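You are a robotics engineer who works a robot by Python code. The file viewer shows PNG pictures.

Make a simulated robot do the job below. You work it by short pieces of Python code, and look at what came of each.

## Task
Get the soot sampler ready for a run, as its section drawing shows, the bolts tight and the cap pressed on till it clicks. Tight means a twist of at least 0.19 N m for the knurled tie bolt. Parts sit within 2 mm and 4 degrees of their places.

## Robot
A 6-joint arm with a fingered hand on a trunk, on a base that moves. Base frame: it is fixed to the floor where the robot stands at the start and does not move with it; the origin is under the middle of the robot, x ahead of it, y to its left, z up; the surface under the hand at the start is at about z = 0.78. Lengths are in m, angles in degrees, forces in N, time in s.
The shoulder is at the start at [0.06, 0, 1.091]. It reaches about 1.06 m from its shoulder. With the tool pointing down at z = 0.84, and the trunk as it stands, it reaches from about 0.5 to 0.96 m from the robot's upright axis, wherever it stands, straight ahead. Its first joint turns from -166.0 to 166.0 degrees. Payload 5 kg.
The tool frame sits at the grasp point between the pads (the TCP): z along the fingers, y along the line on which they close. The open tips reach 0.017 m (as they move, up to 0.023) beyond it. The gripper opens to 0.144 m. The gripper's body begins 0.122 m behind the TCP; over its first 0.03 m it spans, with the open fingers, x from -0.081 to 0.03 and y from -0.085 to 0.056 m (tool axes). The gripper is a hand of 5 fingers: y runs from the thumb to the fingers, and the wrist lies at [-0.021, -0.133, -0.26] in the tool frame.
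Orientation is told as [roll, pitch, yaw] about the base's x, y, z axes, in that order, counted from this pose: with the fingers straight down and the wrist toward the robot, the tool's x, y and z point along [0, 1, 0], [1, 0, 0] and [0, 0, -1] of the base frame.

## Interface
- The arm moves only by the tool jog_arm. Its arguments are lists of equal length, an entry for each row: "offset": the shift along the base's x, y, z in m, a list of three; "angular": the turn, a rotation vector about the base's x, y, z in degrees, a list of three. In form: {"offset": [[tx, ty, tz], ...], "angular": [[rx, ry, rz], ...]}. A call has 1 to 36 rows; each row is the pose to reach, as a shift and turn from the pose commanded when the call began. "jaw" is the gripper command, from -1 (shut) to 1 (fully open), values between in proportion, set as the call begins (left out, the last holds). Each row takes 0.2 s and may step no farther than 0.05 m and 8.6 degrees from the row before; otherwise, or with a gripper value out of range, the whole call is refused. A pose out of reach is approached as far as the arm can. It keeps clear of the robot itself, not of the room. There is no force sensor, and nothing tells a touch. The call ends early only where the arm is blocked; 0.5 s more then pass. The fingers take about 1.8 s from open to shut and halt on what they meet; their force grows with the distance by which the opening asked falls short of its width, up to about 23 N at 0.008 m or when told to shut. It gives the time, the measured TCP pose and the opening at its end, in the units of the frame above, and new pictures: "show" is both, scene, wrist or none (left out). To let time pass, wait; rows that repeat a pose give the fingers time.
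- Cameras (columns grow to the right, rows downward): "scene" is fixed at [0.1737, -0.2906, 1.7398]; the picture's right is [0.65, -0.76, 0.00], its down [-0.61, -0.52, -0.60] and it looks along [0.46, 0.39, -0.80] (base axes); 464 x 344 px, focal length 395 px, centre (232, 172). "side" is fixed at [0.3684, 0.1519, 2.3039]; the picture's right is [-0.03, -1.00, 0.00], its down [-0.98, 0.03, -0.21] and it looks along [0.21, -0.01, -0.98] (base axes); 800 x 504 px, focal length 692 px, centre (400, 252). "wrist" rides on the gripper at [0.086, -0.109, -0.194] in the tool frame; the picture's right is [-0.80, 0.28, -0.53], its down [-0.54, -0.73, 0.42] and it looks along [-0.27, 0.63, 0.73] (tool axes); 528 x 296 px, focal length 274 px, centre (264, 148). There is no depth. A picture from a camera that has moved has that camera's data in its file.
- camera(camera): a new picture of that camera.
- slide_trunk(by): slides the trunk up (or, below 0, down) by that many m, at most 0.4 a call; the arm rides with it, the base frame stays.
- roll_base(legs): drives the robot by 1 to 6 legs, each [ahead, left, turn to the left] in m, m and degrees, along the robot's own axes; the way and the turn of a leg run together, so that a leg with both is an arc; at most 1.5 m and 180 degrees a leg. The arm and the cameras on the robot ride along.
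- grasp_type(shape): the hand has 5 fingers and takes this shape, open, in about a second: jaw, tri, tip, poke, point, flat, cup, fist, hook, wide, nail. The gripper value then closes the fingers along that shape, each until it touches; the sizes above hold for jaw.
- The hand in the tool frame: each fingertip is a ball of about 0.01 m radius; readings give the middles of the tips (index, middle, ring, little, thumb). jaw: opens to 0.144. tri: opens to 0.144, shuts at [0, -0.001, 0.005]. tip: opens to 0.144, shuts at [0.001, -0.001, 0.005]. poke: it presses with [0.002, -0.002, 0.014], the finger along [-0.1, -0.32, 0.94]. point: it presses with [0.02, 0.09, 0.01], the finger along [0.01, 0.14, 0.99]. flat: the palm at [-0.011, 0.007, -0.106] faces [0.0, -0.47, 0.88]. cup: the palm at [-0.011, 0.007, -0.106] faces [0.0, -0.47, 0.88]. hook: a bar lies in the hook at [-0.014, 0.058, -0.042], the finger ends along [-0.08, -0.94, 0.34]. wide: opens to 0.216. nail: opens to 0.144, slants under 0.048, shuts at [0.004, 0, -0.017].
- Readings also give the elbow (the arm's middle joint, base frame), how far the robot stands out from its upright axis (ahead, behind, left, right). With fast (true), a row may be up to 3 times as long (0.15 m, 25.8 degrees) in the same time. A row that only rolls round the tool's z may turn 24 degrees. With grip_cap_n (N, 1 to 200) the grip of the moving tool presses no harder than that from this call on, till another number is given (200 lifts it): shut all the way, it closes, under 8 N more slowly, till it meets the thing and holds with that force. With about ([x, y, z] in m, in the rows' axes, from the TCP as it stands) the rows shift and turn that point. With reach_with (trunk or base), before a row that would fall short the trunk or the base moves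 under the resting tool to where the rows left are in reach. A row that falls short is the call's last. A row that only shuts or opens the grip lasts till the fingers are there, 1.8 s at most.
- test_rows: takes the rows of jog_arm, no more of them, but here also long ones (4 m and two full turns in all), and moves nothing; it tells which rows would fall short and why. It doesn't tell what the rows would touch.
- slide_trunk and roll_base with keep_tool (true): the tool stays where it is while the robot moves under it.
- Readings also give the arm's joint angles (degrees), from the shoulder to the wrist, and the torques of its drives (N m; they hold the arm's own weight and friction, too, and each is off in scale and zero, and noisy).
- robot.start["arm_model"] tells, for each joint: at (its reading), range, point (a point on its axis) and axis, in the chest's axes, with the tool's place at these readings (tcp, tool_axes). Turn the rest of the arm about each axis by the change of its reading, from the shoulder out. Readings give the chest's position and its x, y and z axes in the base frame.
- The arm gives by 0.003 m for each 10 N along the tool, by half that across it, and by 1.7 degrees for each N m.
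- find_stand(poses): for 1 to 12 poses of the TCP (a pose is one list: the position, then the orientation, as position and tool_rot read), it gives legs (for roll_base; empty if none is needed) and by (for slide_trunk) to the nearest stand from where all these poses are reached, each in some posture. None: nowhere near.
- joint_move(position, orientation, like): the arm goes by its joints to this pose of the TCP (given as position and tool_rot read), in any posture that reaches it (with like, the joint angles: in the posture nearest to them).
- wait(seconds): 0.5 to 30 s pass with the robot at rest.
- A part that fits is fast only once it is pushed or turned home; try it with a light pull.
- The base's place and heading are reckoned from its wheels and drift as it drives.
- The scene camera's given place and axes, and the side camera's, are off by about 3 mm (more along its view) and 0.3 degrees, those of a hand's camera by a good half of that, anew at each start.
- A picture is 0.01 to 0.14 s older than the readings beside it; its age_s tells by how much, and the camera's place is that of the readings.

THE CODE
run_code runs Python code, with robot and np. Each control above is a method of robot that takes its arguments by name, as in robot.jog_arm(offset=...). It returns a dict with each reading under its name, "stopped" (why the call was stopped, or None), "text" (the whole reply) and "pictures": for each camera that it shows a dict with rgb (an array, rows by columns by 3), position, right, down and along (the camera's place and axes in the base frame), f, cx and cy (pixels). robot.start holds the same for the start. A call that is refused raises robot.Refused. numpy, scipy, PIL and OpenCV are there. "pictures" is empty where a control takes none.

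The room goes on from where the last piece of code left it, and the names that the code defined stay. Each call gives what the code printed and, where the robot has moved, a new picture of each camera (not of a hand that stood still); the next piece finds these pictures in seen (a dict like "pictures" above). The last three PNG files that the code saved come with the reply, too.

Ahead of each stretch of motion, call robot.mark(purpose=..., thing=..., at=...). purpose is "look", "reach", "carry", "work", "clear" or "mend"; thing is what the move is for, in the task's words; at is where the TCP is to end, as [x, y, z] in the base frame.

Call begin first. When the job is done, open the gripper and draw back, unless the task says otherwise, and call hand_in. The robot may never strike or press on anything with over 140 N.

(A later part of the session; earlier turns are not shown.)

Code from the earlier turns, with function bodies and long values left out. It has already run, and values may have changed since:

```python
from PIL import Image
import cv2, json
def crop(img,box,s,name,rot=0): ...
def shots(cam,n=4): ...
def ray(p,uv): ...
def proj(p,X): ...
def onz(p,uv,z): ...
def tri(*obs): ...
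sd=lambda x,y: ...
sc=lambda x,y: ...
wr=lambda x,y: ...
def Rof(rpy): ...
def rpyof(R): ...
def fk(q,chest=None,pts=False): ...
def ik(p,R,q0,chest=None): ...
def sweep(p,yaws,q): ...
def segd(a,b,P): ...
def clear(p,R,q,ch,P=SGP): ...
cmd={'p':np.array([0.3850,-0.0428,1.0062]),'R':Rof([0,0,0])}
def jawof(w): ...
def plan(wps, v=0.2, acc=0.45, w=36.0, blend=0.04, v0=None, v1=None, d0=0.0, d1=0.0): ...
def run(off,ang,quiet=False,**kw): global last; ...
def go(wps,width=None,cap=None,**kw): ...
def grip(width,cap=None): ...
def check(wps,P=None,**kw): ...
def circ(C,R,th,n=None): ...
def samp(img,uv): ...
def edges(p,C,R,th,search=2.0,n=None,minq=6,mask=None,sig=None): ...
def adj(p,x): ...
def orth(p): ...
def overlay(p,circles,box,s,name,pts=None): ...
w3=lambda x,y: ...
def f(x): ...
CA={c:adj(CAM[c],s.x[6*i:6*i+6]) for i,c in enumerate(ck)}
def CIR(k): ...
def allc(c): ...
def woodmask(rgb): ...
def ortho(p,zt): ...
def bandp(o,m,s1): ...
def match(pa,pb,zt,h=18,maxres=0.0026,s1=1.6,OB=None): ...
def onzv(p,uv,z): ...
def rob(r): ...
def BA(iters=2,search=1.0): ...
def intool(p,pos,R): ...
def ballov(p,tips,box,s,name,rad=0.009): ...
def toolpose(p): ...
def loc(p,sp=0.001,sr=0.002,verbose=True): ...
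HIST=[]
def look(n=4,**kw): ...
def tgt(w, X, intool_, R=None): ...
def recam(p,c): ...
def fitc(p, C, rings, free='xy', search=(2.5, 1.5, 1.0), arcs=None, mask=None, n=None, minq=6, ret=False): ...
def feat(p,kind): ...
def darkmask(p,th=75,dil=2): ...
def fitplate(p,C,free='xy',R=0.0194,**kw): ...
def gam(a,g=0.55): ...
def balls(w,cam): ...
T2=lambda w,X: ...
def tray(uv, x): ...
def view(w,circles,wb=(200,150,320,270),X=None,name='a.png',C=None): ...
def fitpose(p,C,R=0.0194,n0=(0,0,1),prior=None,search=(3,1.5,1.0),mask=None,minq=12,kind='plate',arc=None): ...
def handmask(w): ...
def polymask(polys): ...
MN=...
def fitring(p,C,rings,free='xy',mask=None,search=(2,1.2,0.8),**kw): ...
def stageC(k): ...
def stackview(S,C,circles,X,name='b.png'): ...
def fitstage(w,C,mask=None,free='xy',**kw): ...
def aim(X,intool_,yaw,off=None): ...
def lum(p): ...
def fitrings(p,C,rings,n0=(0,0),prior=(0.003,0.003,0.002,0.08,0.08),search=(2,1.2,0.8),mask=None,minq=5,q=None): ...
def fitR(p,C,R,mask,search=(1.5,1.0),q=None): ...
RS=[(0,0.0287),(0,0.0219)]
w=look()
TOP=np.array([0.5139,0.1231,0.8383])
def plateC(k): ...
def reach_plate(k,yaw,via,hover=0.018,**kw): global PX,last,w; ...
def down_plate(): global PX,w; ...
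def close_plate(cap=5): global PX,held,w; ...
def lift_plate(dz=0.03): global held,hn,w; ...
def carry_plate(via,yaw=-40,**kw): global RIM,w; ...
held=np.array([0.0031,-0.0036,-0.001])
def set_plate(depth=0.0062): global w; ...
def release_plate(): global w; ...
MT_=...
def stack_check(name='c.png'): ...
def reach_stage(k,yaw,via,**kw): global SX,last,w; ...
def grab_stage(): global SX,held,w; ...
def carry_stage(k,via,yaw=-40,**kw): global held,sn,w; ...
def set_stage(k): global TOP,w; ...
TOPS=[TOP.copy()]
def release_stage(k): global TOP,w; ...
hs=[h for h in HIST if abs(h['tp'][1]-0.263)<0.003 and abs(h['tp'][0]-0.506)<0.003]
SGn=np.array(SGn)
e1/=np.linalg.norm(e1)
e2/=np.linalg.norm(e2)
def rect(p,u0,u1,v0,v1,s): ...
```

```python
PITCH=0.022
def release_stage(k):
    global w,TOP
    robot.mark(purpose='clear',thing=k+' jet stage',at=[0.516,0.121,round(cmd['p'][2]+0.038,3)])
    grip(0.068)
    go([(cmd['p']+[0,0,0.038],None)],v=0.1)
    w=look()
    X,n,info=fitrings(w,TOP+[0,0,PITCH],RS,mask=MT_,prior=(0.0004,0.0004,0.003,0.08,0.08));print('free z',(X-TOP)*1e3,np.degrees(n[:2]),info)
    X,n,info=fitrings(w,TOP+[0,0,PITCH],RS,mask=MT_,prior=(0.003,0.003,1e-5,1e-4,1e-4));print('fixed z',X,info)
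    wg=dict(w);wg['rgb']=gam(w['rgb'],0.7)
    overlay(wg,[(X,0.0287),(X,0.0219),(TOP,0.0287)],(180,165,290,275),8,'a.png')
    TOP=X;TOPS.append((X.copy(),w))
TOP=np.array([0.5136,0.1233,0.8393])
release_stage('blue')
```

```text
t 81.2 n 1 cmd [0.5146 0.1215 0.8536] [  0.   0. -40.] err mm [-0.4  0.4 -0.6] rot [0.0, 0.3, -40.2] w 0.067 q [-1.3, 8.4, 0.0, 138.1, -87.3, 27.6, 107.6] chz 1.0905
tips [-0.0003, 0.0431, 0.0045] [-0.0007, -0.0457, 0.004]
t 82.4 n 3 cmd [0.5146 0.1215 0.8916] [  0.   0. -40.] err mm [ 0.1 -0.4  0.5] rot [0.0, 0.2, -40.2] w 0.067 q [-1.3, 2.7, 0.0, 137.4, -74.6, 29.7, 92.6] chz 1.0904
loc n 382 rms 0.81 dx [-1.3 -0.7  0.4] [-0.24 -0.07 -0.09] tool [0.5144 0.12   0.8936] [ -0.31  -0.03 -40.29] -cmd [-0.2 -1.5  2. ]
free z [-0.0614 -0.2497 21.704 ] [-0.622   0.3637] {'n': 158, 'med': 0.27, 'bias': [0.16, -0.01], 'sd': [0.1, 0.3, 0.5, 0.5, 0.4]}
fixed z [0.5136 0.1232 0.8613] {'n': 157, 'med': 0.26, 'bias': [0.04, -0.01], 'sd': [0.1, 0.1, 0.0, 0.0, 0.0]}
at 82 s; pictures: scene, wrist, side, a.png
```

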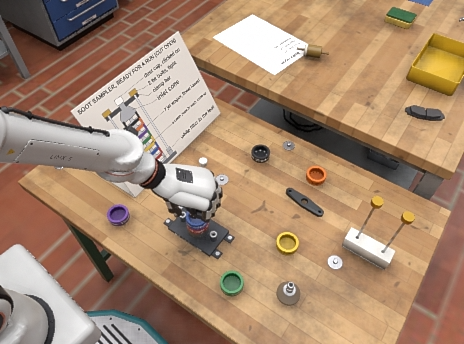

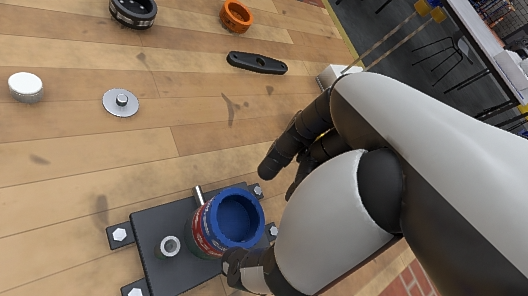

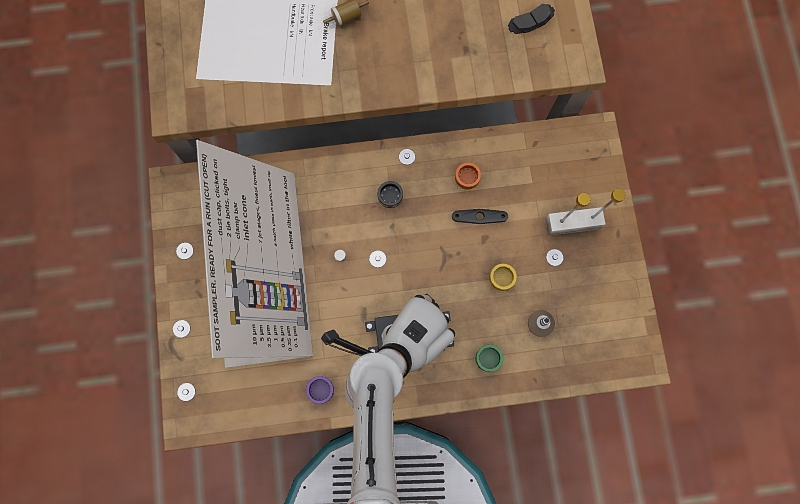

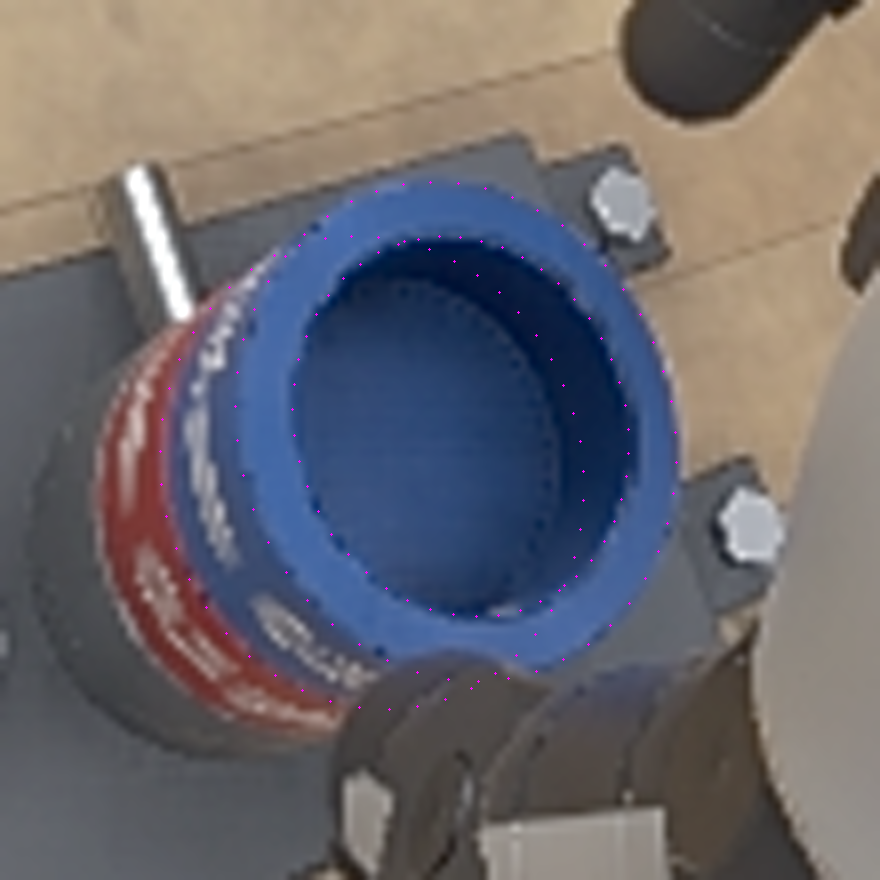

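```python
GP=np.array([0.0036,-0.0028,-0.0048])
reach_plate('pl_mid',-35,[([0.60,0.157,0.895],-38)],v=0.15,blend=0.04)
if np.linalg.norm(PX-plateC('pl_mid'))<0.003 and down_plate(): close_plate()
```

```text
rows 10 qmin [ -7.   4.   0. 108. -79.  29.  87.] qmax [ -2.  34.   0. 136. -70.  32.  98.] maxstep [1. 4. 0. 5. 4. 1. 5.] clear [0.173 0.11  0.097]
every row is in reach
fingertips at the last pose, as now bent (base frame): [[0.75, 0.139, 0.796], [0.673, 0.179, 0.867], [0.656, 0.163, 0.879], [0.645, 0.151, 0.889], [0.616, 0.234, 0.798]]
t 86.2 n 10 cmd [0.6838 0.1858 0.8008] [  0.   0. -35.] err mm [ 0.6  0.4 -1.2] rot [-0.1, 0.1, -35.2] w 0.0188 q [-7.0, 34.4, 0.0, 107.6, -78.3, 29.4, 97.3] chz 1.0897
loc n 165 rms 0.83 dx [-0.7 -0.1  1.3] [-0.2  -0.04 -0.11] tool [0.6834 0.1845 0.8018] [ -0.36  -0.09 -35.21] -cmd [-0.4 -1.3  1. ]
[0.6831 0.1886 0.7846] (52, 0.09) [ 0.0033 -0.0026  0.0172] [[ 0.0037  0.0179 -0.0166]
 [ 0.0024 -0.0215 -0.0178]]
t 87.9 n 7 cmd [0.6837 0.1853 0.7788] [  0.   0. -35.] err mm [0.2 0.5 0.1] rot [-0.1, 0.0, -35.2] w 0.0163 q [-7.0, 37.0, 0.0, 107.3, -83.0, 28.6, 102.9] chz 1.0897
[0.0038, 0.0184, -0.0156] [0.0034, -0.0193, -0.0171] [1.15, -28.33, -1.74, -13.19, -0.76, 0.41, -0.12] [0.81, -28.28, -1.74, -13.38, -0.8, 0.18, -0.13]
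loc n 173 rms 0.8 dx [-0.3 -0.6 -0.6] [-0.19 -0.13  0.01] tool [0.6831 0.1844 0.7803] [ -0.35  -0.15 -35.18] -cmd [-0.6 -1.   1.5]
[0.6834 0.1888 0.7846] (40, 0.18) [ 0.0037 -0.0023 -0.0044]
t 89.0 n 1 cmd [0.6837 0.1853 0.7788] [  0.   0. -35.] err mm [0.3 0.2 0.2] rot [-0.1, 0.0, -35.2] w 0.0078 q [-6.9, 37.0, 0.0, 107.3, -82.9, 28.6, 102.8] chz 1.0897
tips [0.0052, 0.0127, -0.0156] [0.0032, -0.0156, -0.0193]
loc n 169 rms 0.82 dx [-0.2 -0.6 -0.8] [-0.19 -0.13  0.01] tool [0.6832 0.1841 0.7803] [ -0.34  -0.14 -35.18] -cmd [-0.5 -1.3  1.5]
[0.6831 0.1885 0.7846] (33, 0.12) [ 0.0036 -0.0026 -0.0043] [0.33, -28.59, -1.89, -12.51, -0.56, 0.59, -0.24]
at 89 s; pictures: scene, wrist, side, b.png, a.png
```

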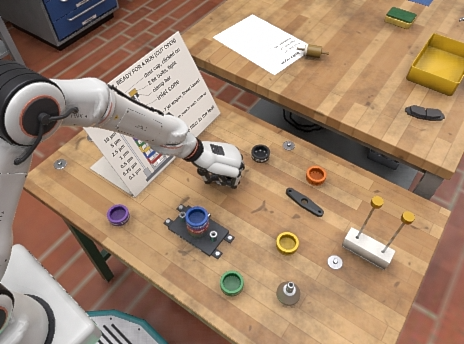

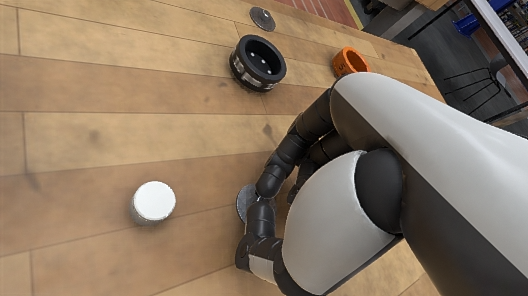

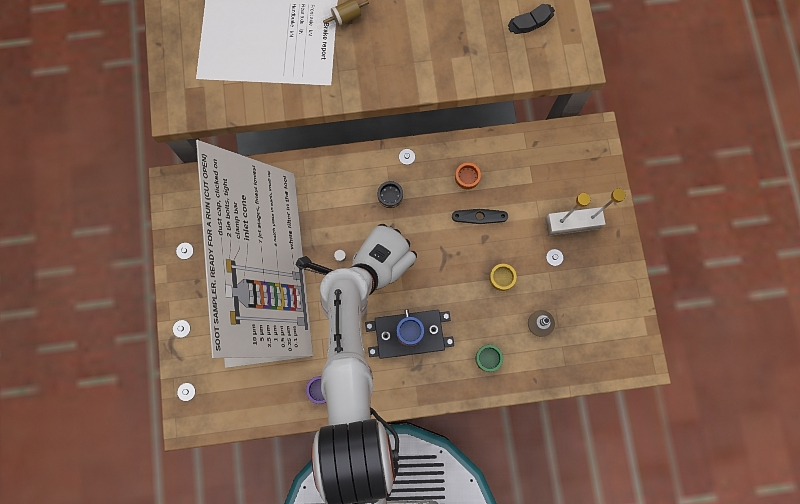

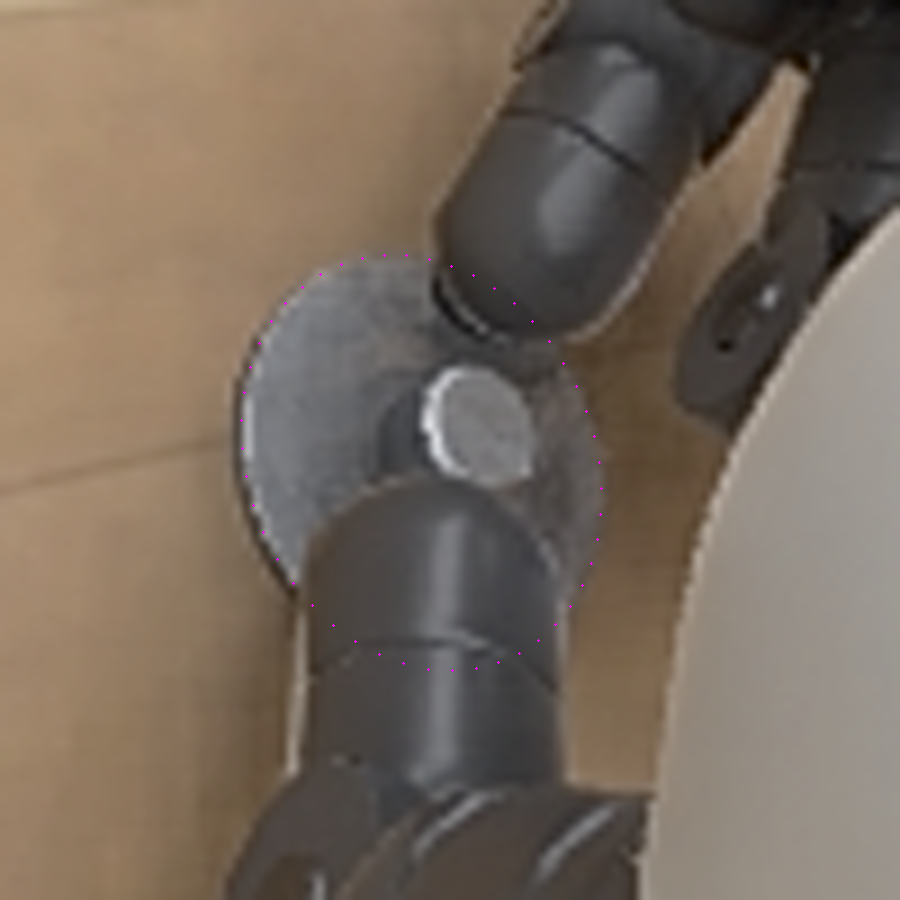

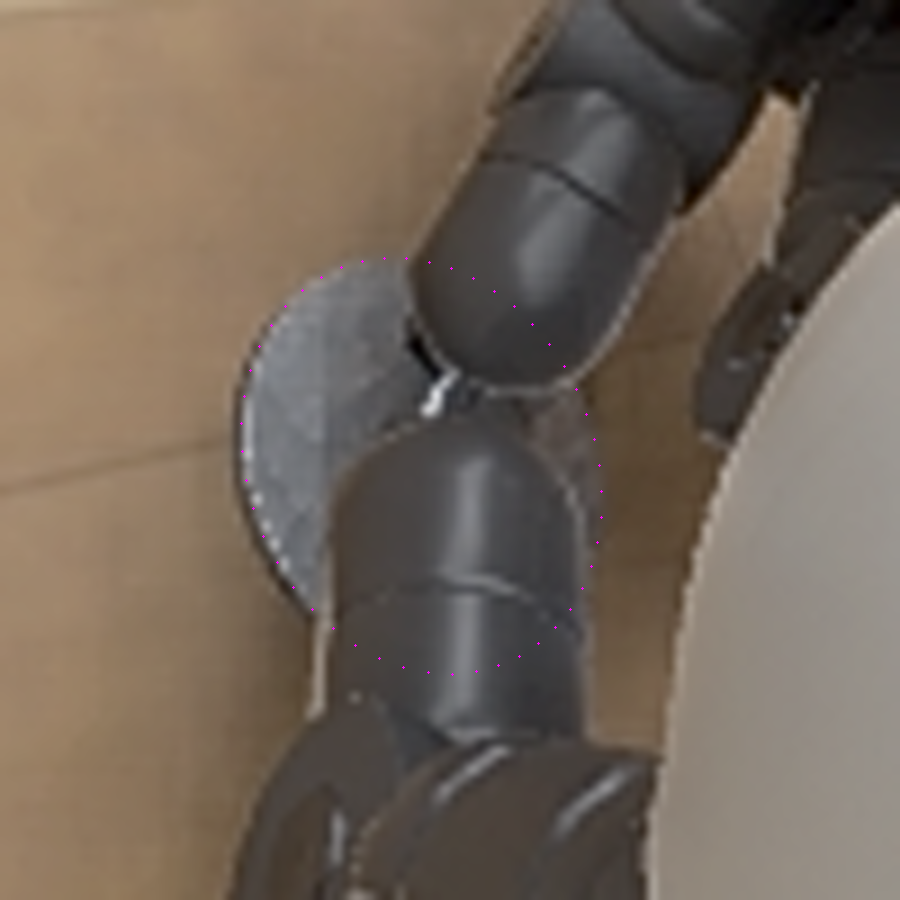

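```python
def carry_plate2(via,yaw=-40,**kw):
    global held
    robot.mark(purpose='carry',thing='catch plate',at=[0.515,0.12,round(TOP[2]-0.008,3)])
    held=held+np.array([-0.0008,-0.0004,0]);held[2]=-0.001
    a=dict(v=0.16,acc=0.3,blend=0.035,v0=0.025,d0=0.004);a.update(kw)
    carry_plate(via,yaw,**a)
    X=w['tp']+w['tR']@held
    x,sd_,n,m=fitpose(w,X,kind=None,mask=MN,minq=5,prior=[0.0008,0.0008,0.0012,0.04,0.04],search=(1.8,1.0));print('fit held',T2(w,x[:3]),'prior',held,np.degrees(x[3:]),n,m)
OFS=np.array([-0.0001,-0.0014,0.0019])
carry_plate2([(cmd['p']+[0,0,0.06],-35),([0.60,0.15,0.885],-40),([0.53,0.124,0.885],-40)])
```

```text
rows 11 qmin [ -7.   5.   0. 108. -82.  28.  90.] qmax [ -1.  36.   0. 138. -71.  32. 102.] maxstep [1. 5. 0. 5. 5. 2. 5.] clear [0.165 0.101 0.096]
every row is in reach
fingertips at the last pose, as now bent (base frame): [[0.528, 0.116, 0.886], [0.502, 0.115, 0.943], [0.484, 0.1, 0.954], [0.473, 0.089, 0.962], [0.505, 0.133, 0.889]]
t 91.7 n 11 cmd [0.5142 0.1206 0.8704] [  0.   0. -40.] err mm [ 0.8 -0.3  0. ] rot [0.1, -0.1, -39.9] w 0.0034 q [-0.9, 5.6, 0.0, 138.2, -82.3, 27.7, 101.6] chz 1.0908
[0.0036, 0.0119, -0.0148] [0.0029, -0.0138, -0.0179]
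loc n 371 rms 0.81 dx [ 0.4 -1.  -0. ] [-0.13 -0.02 -0.09] tool [0.514  0.1189 0.8723] [ -0.1   -0.14 -39.98] -cmd [-0.1 -1.7  1.9]
rim [0.5138 0.1232 0.8613] {'n': 59, 'med': 0.21, 'bias': [0.08, -0.09], 'sd': [0.1, 0.1, 0.0, 0.0, 0.0]}
plate [0.5135 0.1229 0.8733] off [-0.2877 -0.3357 11.9665]
fit held [ 0.0037 -0.0026 -0.0005] prior [ 0.0028 -0.003  -0.001 ] [ 5.0462 -3.7999] 47 0.5316379818988943
at 92 s; pictures: scene, wrist, side, a.png
```

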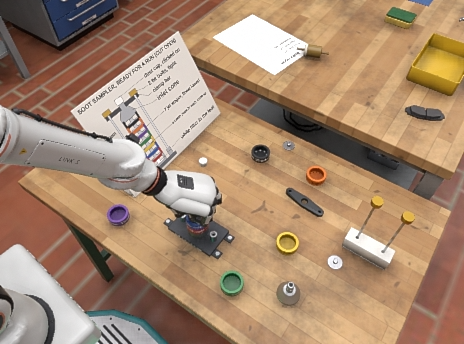

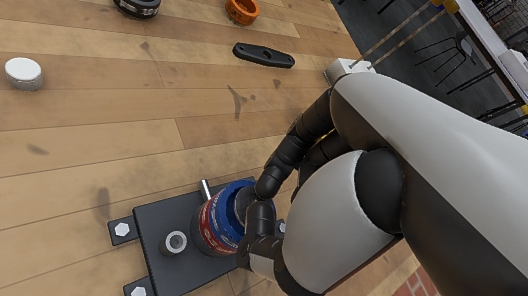

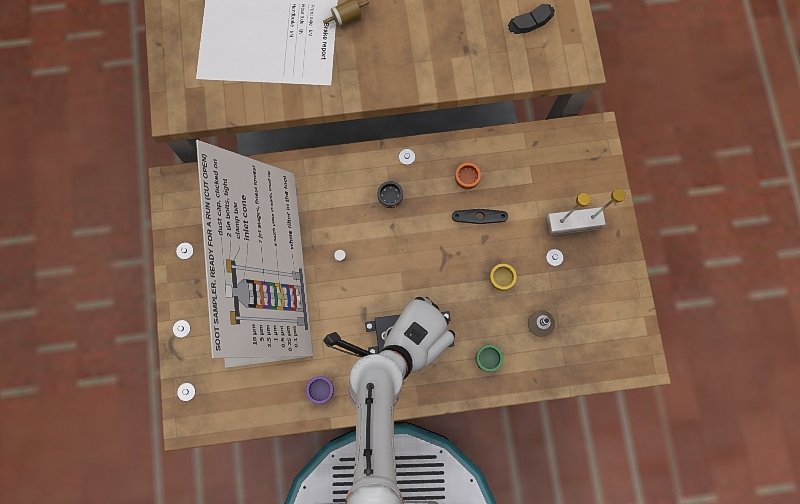

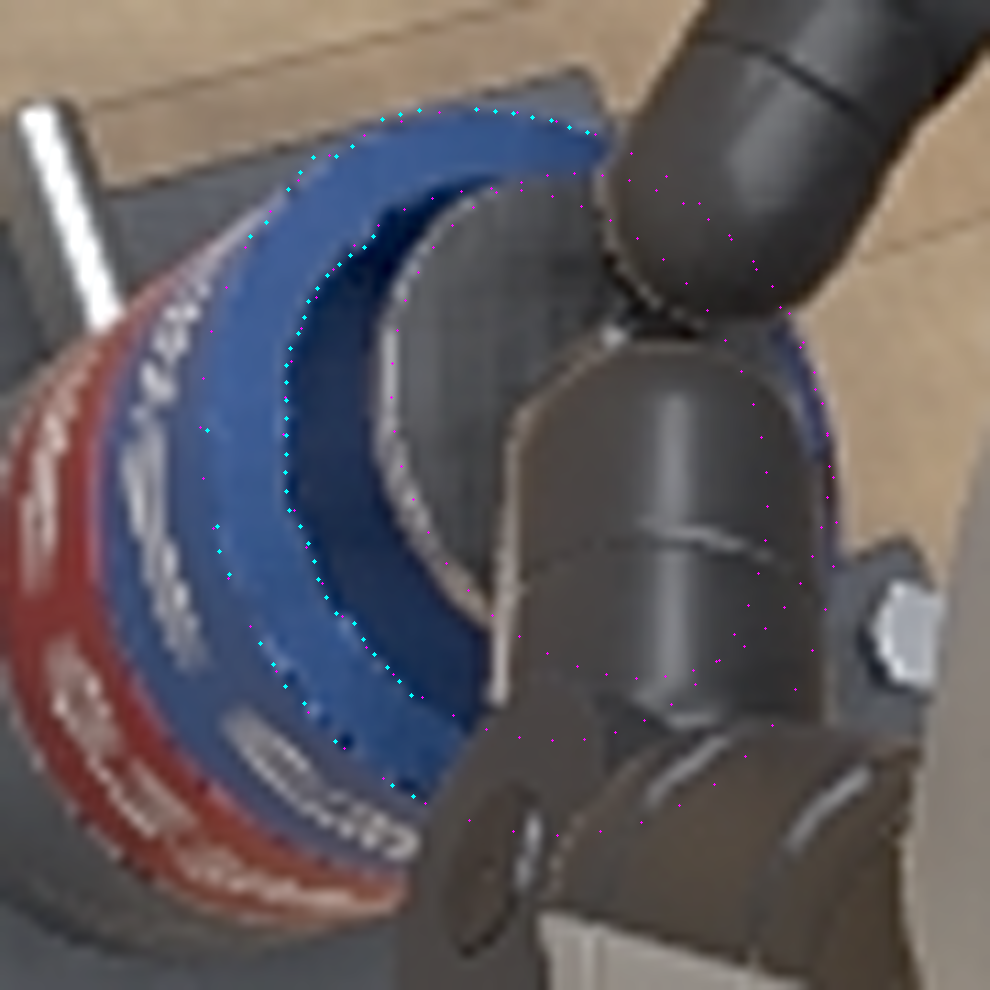

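```python
held=np.array([0.0031,-0.0030,-0.001])
if set_plate(): release_plate()
```

```text
t 93.0 n 5 cmd [0.5143 0.1206 0.8532] [  0.   0. -40.] err mm [ 0.  -0.1 -0.6] rot [0.0, 0.0, -39.9] w 0.0034 q [-0.9, 8.3, 0.0, 138.5, -88.6, 27.0, 108.8] chz 1.0907
[0.0036, 0.0119, -0.0148] [0.0029, -0.0138, -0.0179] [0.47, -17.89, -1.76, -12.47, -0.65, 0.59, -0.17] [0.01, -16.61, -1.77, -13.4, -0.63, 0.5, -0.16]
loc n 354 rms 0.79 dx [-0.5 -1.2 -0.3] [-0.22 -0.    0.03] tool [0.5137 0.1188 0.8546] [ -0.18  -0.06 -39.96] -cmd [-0.5 -1.8  1.3]
off [-0.3777 -0.1213 -5.7317]
t 94.3 n 1 cmd [0.5143 0.1206 0.8532] [  0.   0. -40.] err mm [-0.3 -0.5  0.2] rot [0.1, -0.1, -39.9] w 0.0125 q [-0.9, 8.2, 0.0, 138.6, -88.6, 27.0, 108.8] chz 1.0908
tips [0.0045, 0.0152, -0.0156] [0.0026, -0.0179, -0.0178]
t 95.5 n 3 cmd [0.5143 0.1206 0.8892] [  0.   0. -40.] err mm [-0.8  0.9  0.9] rot [0.1, -0.1, -39.9] w 0.0123 q [-1.0, 3.0, 0.0, 137.7, -76.0, 28.9, 94.1] chz 1.0907
loc n 383 rms 0.82 dx [ 0.2 -0.   0.7] [-0.26 -0.03 -0.15] tool [0.5141 0.1191 0.8907] [ -0.13  -0.14 -39.99] -cmd [-0.1 -1.5  1.4]
rim [0.5141 0.1233 0.8613] [ 0.9281 -0.1636] {'n': 98, 'med': 0.29, 'bias': [-0.0, -0.1], 'sd': [0.1, 0.1, 0.0, 0.7, 0.6]}
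knob off [ 0.8419  1.9271 -5.0001] {'n': 97, 'med': 0.18, 'bias': [0.09], 'sd': [0.1, 0.1, 0.0, 0.0, 0.0]}
at 95 s; pictures: scene, wrist, side, b.png, a.png
```

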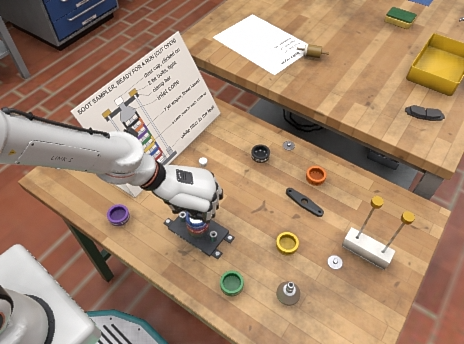

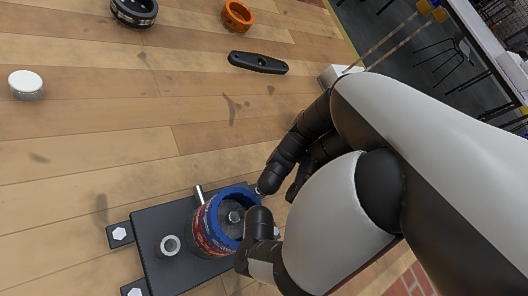

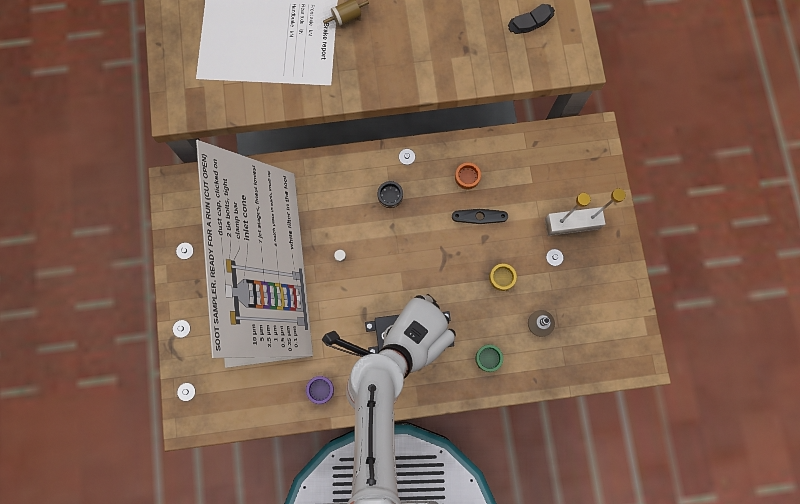

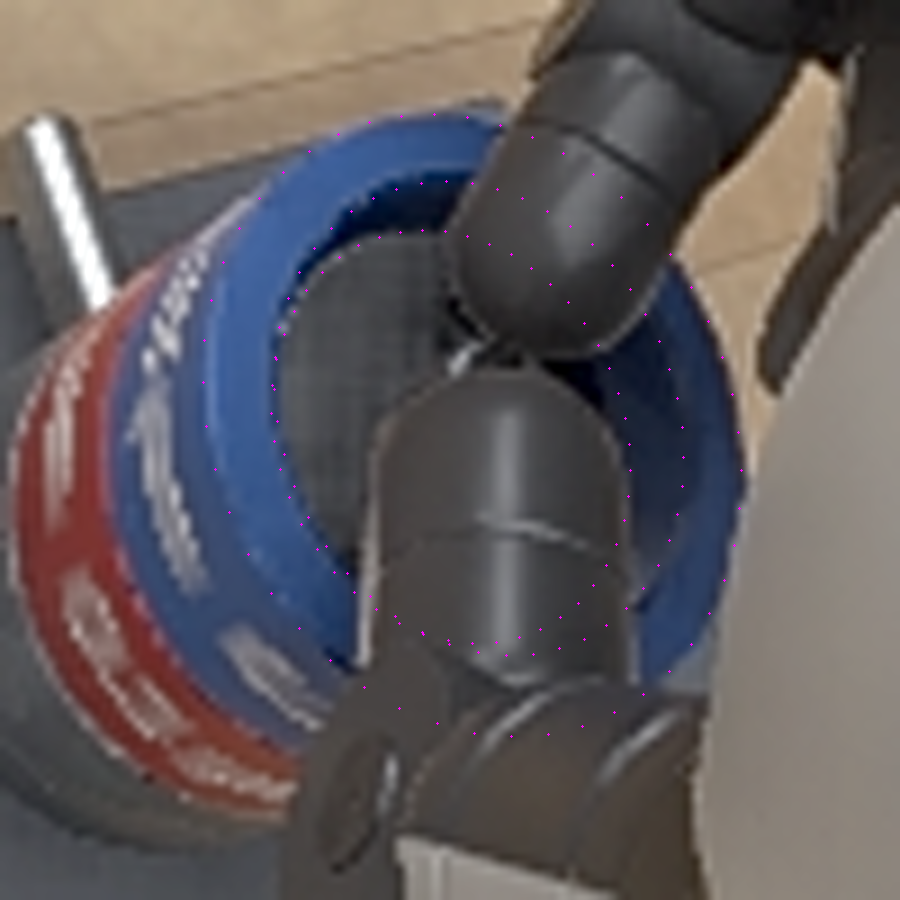

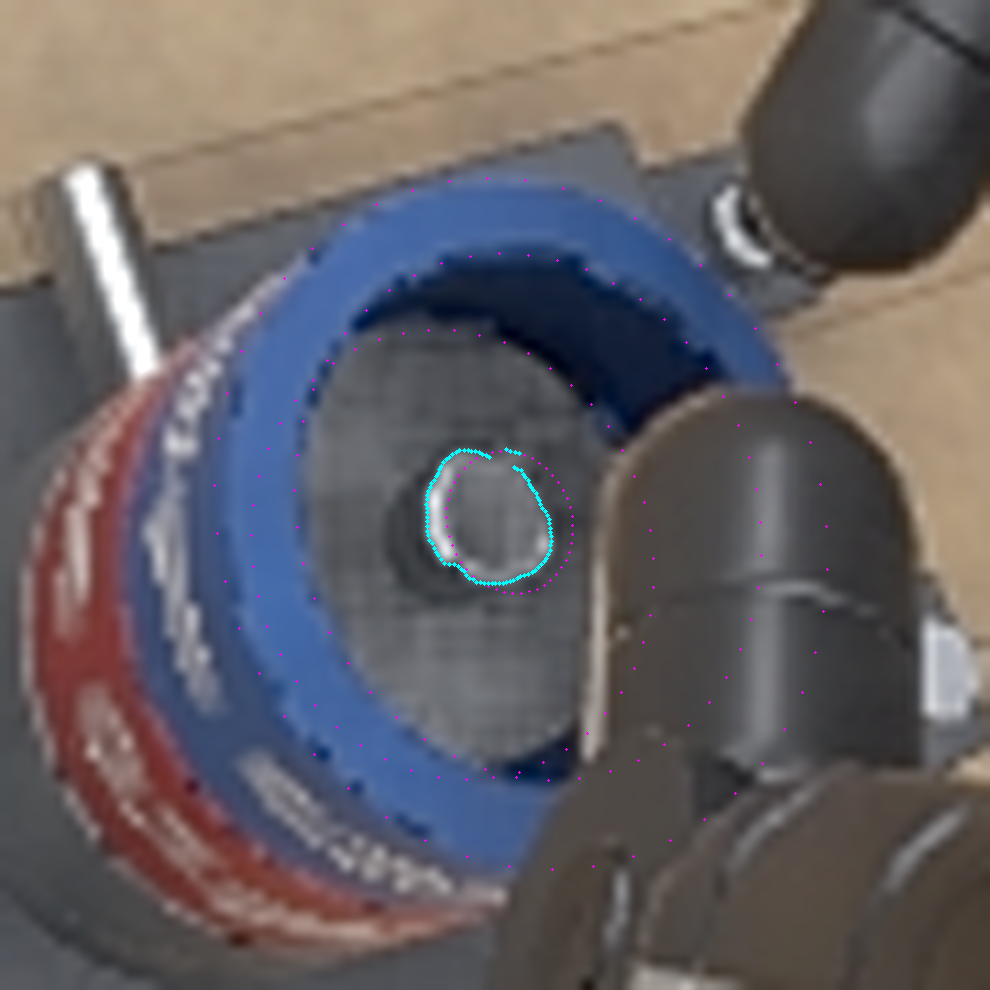

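```python
R2=np.array([0.5139,0.1232,0.8613]);K=np.array([0.5149,0.1252,0.8560])
robot.mark(purpose='mend',thing='catch plate',at=[0.515,0.122,0.867])
last=robot.grasp_type(shape='tip')
w=look(6)
MO=polymask([[(262,150),(275,125),(330,70),(528,70),(528,296),(215,296),(228,276),(265,240),(280,205),(286,165)]])
def knobfit(w,mask,zk=0.005):
    R2,n,info=fitrings(w,TOP,RS,mask=mask,prior=(0.002,0.002,1e-5,1e-4,1e-4));print('rim',R2,info)
    K,n,info=fitrings(w,R2-[0,0,zk],[(0,0.0058)],mask=mask,prior=(0.003,0.003,1e-5,1e-4,1e-4),search=(2.5,1.2,0.8));print('knob off',(K-R2)*1e3,info)
    wg=dict(w);wg['rgb']=gam(w['rgb'],0.7)
    overlay(wg,[(R2,0.0287),(R2,0.0219),(K-[0,0,0.0095],0.0194),(K,0.006),(K-[0,0,0.0095],0.006)],(190,170,280,260),11,'a.png')
    return R2,K
R2,K=knobfit(w,MO)
```

```text
loc n 391 rms 0.81 dx [0.2 0.1 0.7] [-0.26 -0.01 -0.15] tool [0.5141 0.1192 0.8904] [ -0.16  -0.1  -39.97] -cmd [-0.1 -1.4  1.2]
rim [0.5139 0.123  0.8613] {'n': 161, 'med': 0.27, 'bias': [-0.04, 0.17], 'sd': [0.1, 0.1, 0.0, 0.0, 0.0]}
knob off [ 1.2743  2.3325 -5.0001] {'n': 90, 'med': 0.21, 'bias': [0.09], 'sd': [0.1, 0.1, 0.0, 0.0, 0.0]}
at 98 s; pictures: scene, wrist, side, a.png
```

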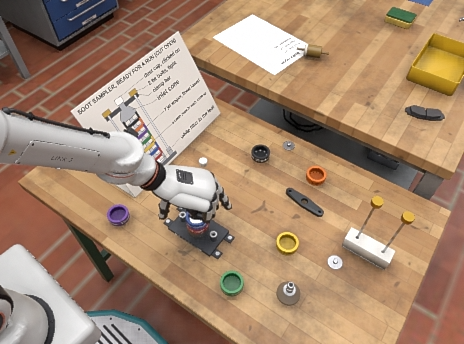

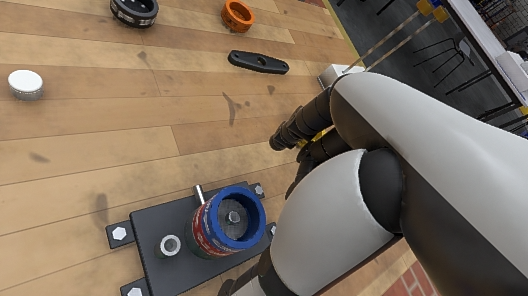

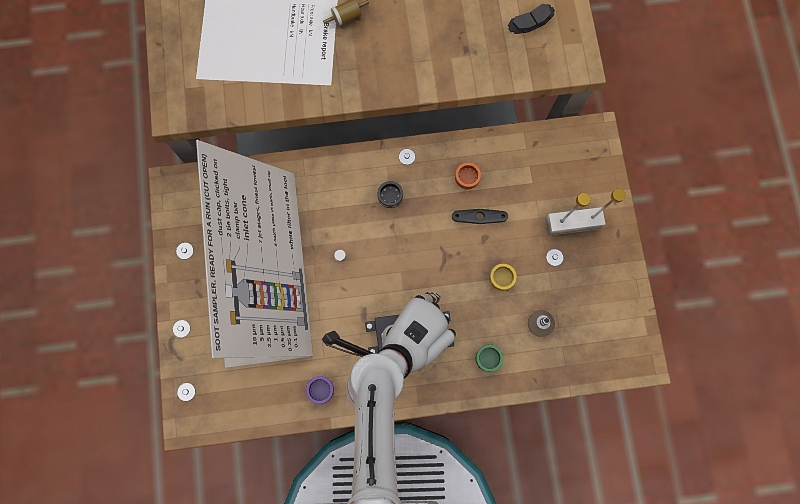

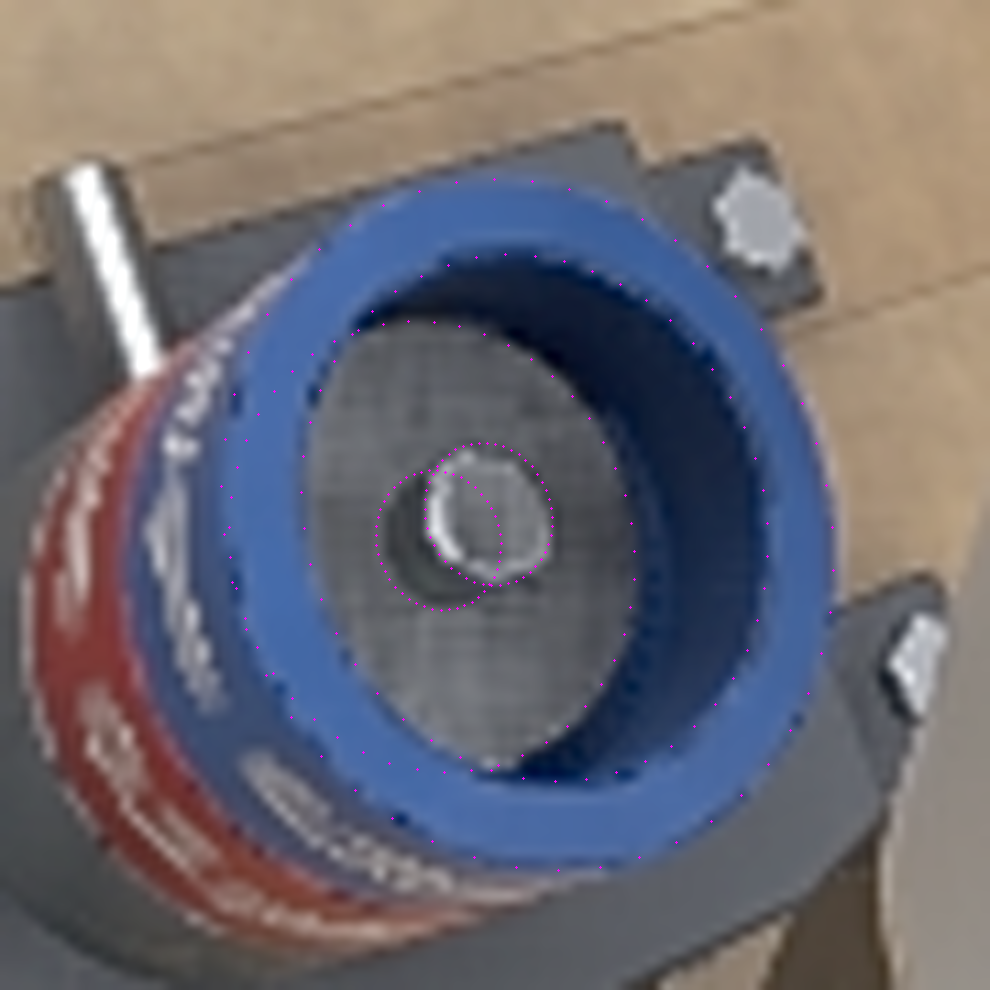

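```python
K=R2+np.array([0.0011,0.0021,-0.0053])
grip(0.002,cap=12)
rr=last;print(rr['joint torques'])
w=look()
GN=np.array([0.0008,-0.0025,0.0128])
p=tgt(w,K,GN+[0,0,0.008])
go([(p,None)],v=0.03)
print(last['fingertips'][0],last['fingertips'][4],last['joint torques'])
w=look()
view(w,[(R2,0.0287),(R2,0.0219),(K,0.006)]+balls(w,w),wb=(200,160,300,260))
```

```text
t 105.3 n 1 cmd [0.5143 0.1206 0.8892] [  0.   0. -40.] err mm [-0.9  0.9  0.7] rot [0.1, 0.0, -39.9] w 0.0795 q [-1.0, 3.0, 0.0, 137.7, -76.0, 28.9, 94.1] chz 1.0908
tips [-0.0004, 0.0526, 0.0062] [0.0002, -0.0467, 0.0044]
[0.53, -16.42, -1.77, -13.77, -0.74, 0.14, -0.14]
loc n 380 rms 0.82 dx [0.2 0.1 0.7] [-0.26 -0.01 -0.15] tool [0.5141 0.1192 0.8904] [ -0.15  -0.1  -39.97] -cmd [-0.2 -1.4  1.2]
t 109.2 n 3 cmd [0.5166 0.1243 0.8756] [  0.   0. -40.] err mm [0.9 1.1 1.4] rot [0.1, 0.1, -39.8] w 0.0032 q [-1.6, 5.1, 0.0, 137.5, -79.1, 28.5, 98.3] chz 1.0909
[0.0017, 0.0057, 0.0056] [-0.0002, -0.0241, 0.0051] [1.21, -14.55, -1.72, -12.63, -0.81, 0.62, -0.18]
loc n 390 rms 0.78 dx [0.1 0.5 0.6] [-0.26 -0.03 -0.13] tool [0.5167 0.1238 0.8787] [ -0.14   0.03 -39.91] -cmd [ 0.1 -0.5  3.1]
at 109 s; pictures: scene, wrist, side, a.png
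```

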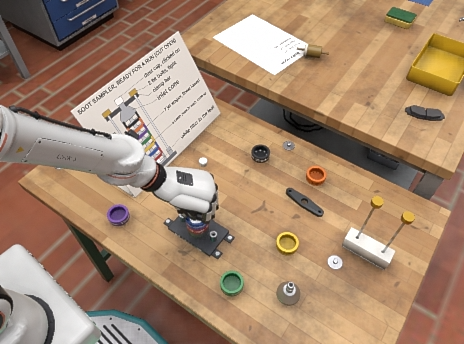

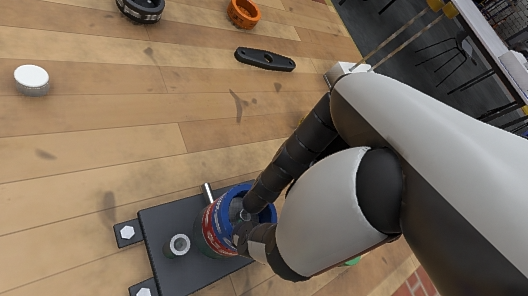

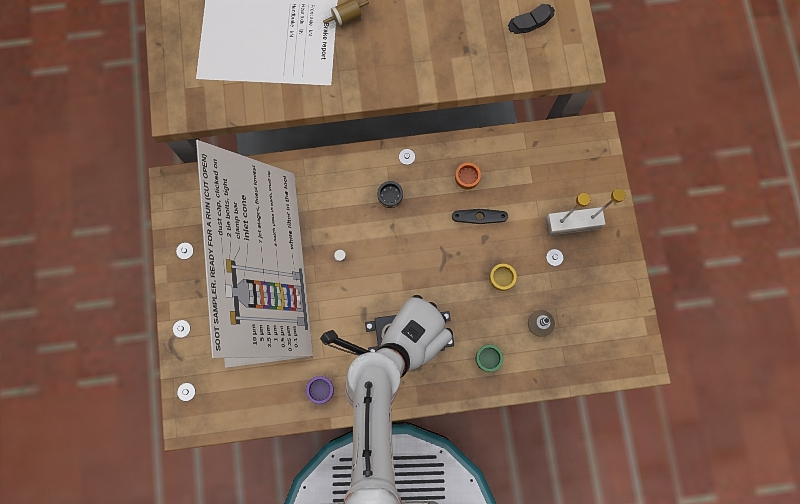

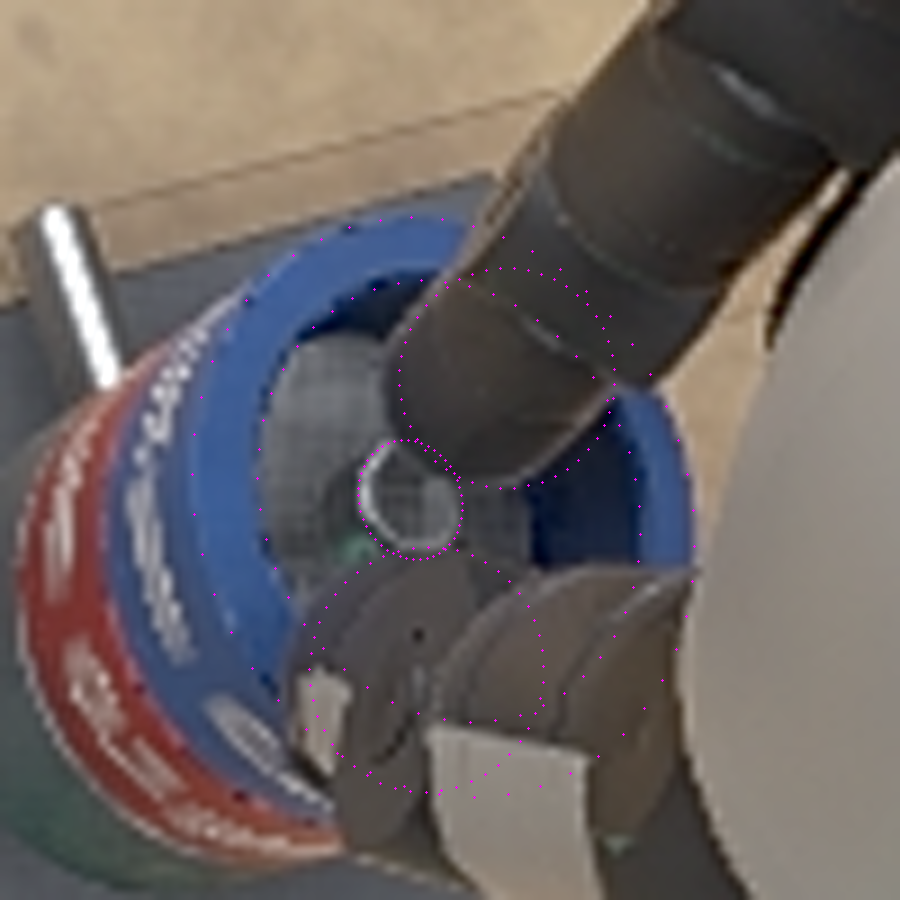

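```python
go([(cmd['p']+[0,0,0.007],None)],v=0.015)
print(last['fingertips'][0],last['fingertips'][4],last['joint torques'])
w=look()
view(w,[(R2,0.0287),(R2,0.0219),(K,0.006)]+balls(w,w),wb=(200,160,300,260))
```

```text
t 110.3 n 3 cmd [0.5166 0.1243 0.8826] [  0.   0. -40.] err mm [ 0.7  0.4 -1.7] rot [0.0, 0.0, -39.9] w 0.0001 q [-1.6, 4.3, 0.0, 137.4, -77.8, 28.9, 96.6] chz 1.0907
[0.0017, 0.0057, 0.0056] [0.0006, -0.0146, 0.0048] [0.36, -16.27, -1.72, -13.5, -0.75, 0.21, -0.09]
loc n 404 rms 0.8 dx [-0.   0.2 -0.2] [-0.15 -0.07 -0.04] tool [0.517  0.123  0.8842] [ -0.17  -0.11 -39.98] -cmd [ 0.4 -1.4  1.5]
at 110 s; pictures: scene, wrist, side, a.png
```

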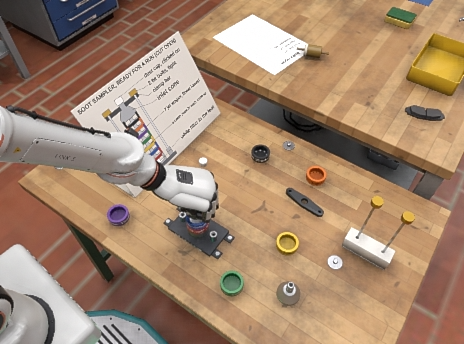

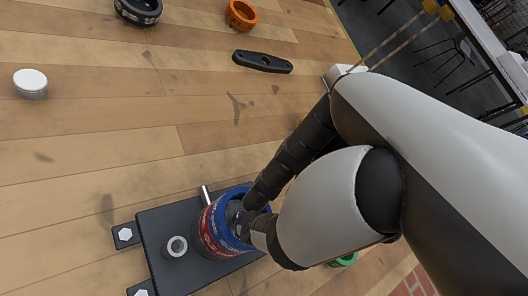

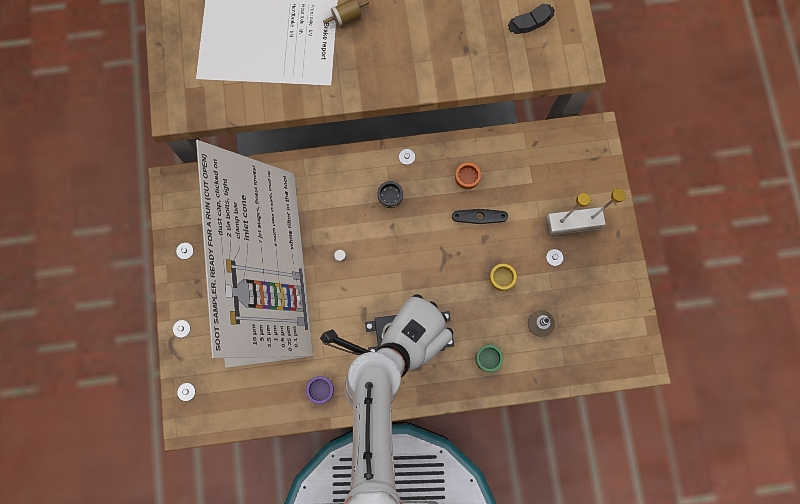

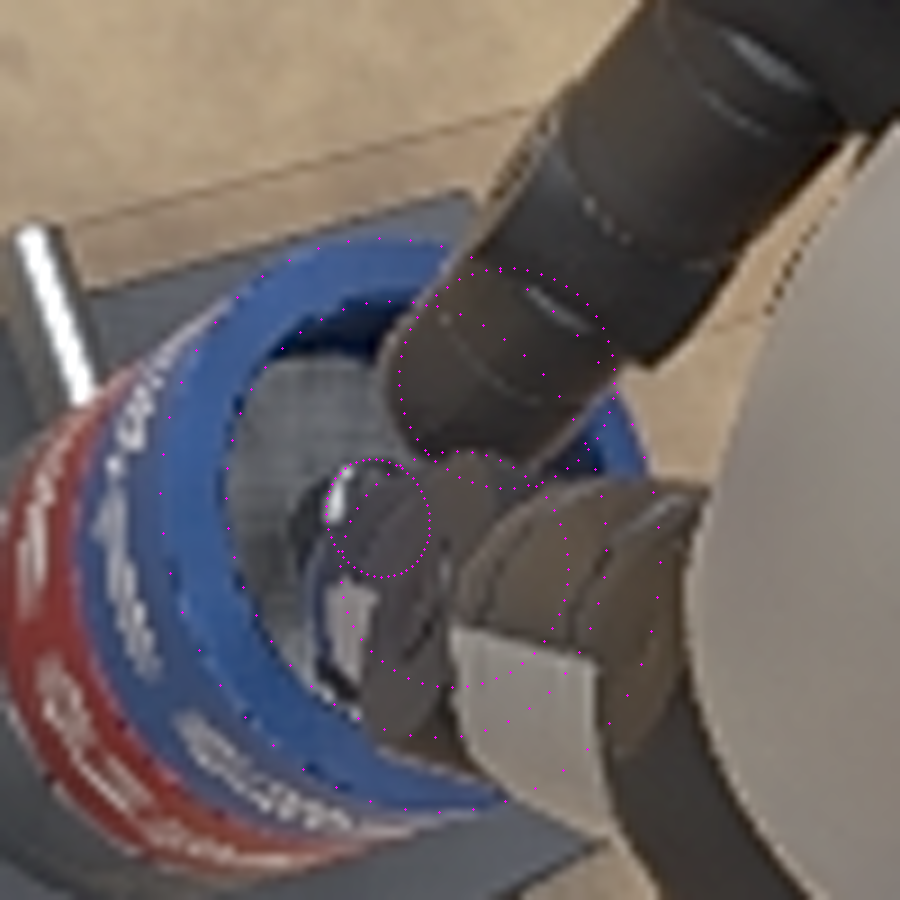

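```python
GN=np.array([0.0014,-0.0053,0.0130])
p=tgt(w,K,GN)
go([(np.r_[p[:2],cmd['p'][2]-0.003],None),(p,None)],v=0.02,blend=0.002,v1=0.007,d1=0.004)
print(last['fingertips'][0],last['fingertips'][4],last['joint torques'])
w=look();print(T2(w,K))
view(w,[(R2,0.0287),(R2,0.0219),(K,0.006),(K-[0,0,0.0095],0.0194)],wb=(200,160,300,260))
```

```text
t 112.0 n 6 cmd [0.5177 0.122  0.8675] [  0.   0. -40.] err mm [ 0.  -0.2  0.4] rot [0.0, 0.1, -39.9] w 0.0001 q [-1.2, 6.5, 0.0, 137.5, -82.6, 27.8, 102.1] chz 1.0908
[0.0034, 0.0049, 0.0066] [0.0, -0.01, 0.0033] [0.37, -16.87, -1.71, -12.35, -0.61, 0.25, -0.09]
loc n 391 rms 0.78 dx [-0.5 -0.1  0.7] [-0.19  0.08 -0.16] tool [0.5179 0.1205 0.87  ] [ -0.19  -0.1  -39.97] -cmd [ 0.2 -1.5  2.5]
[ 0.0017 -0.0051  0.0139]
at 112 s; pictures: scene, wrist, side, a.png
```

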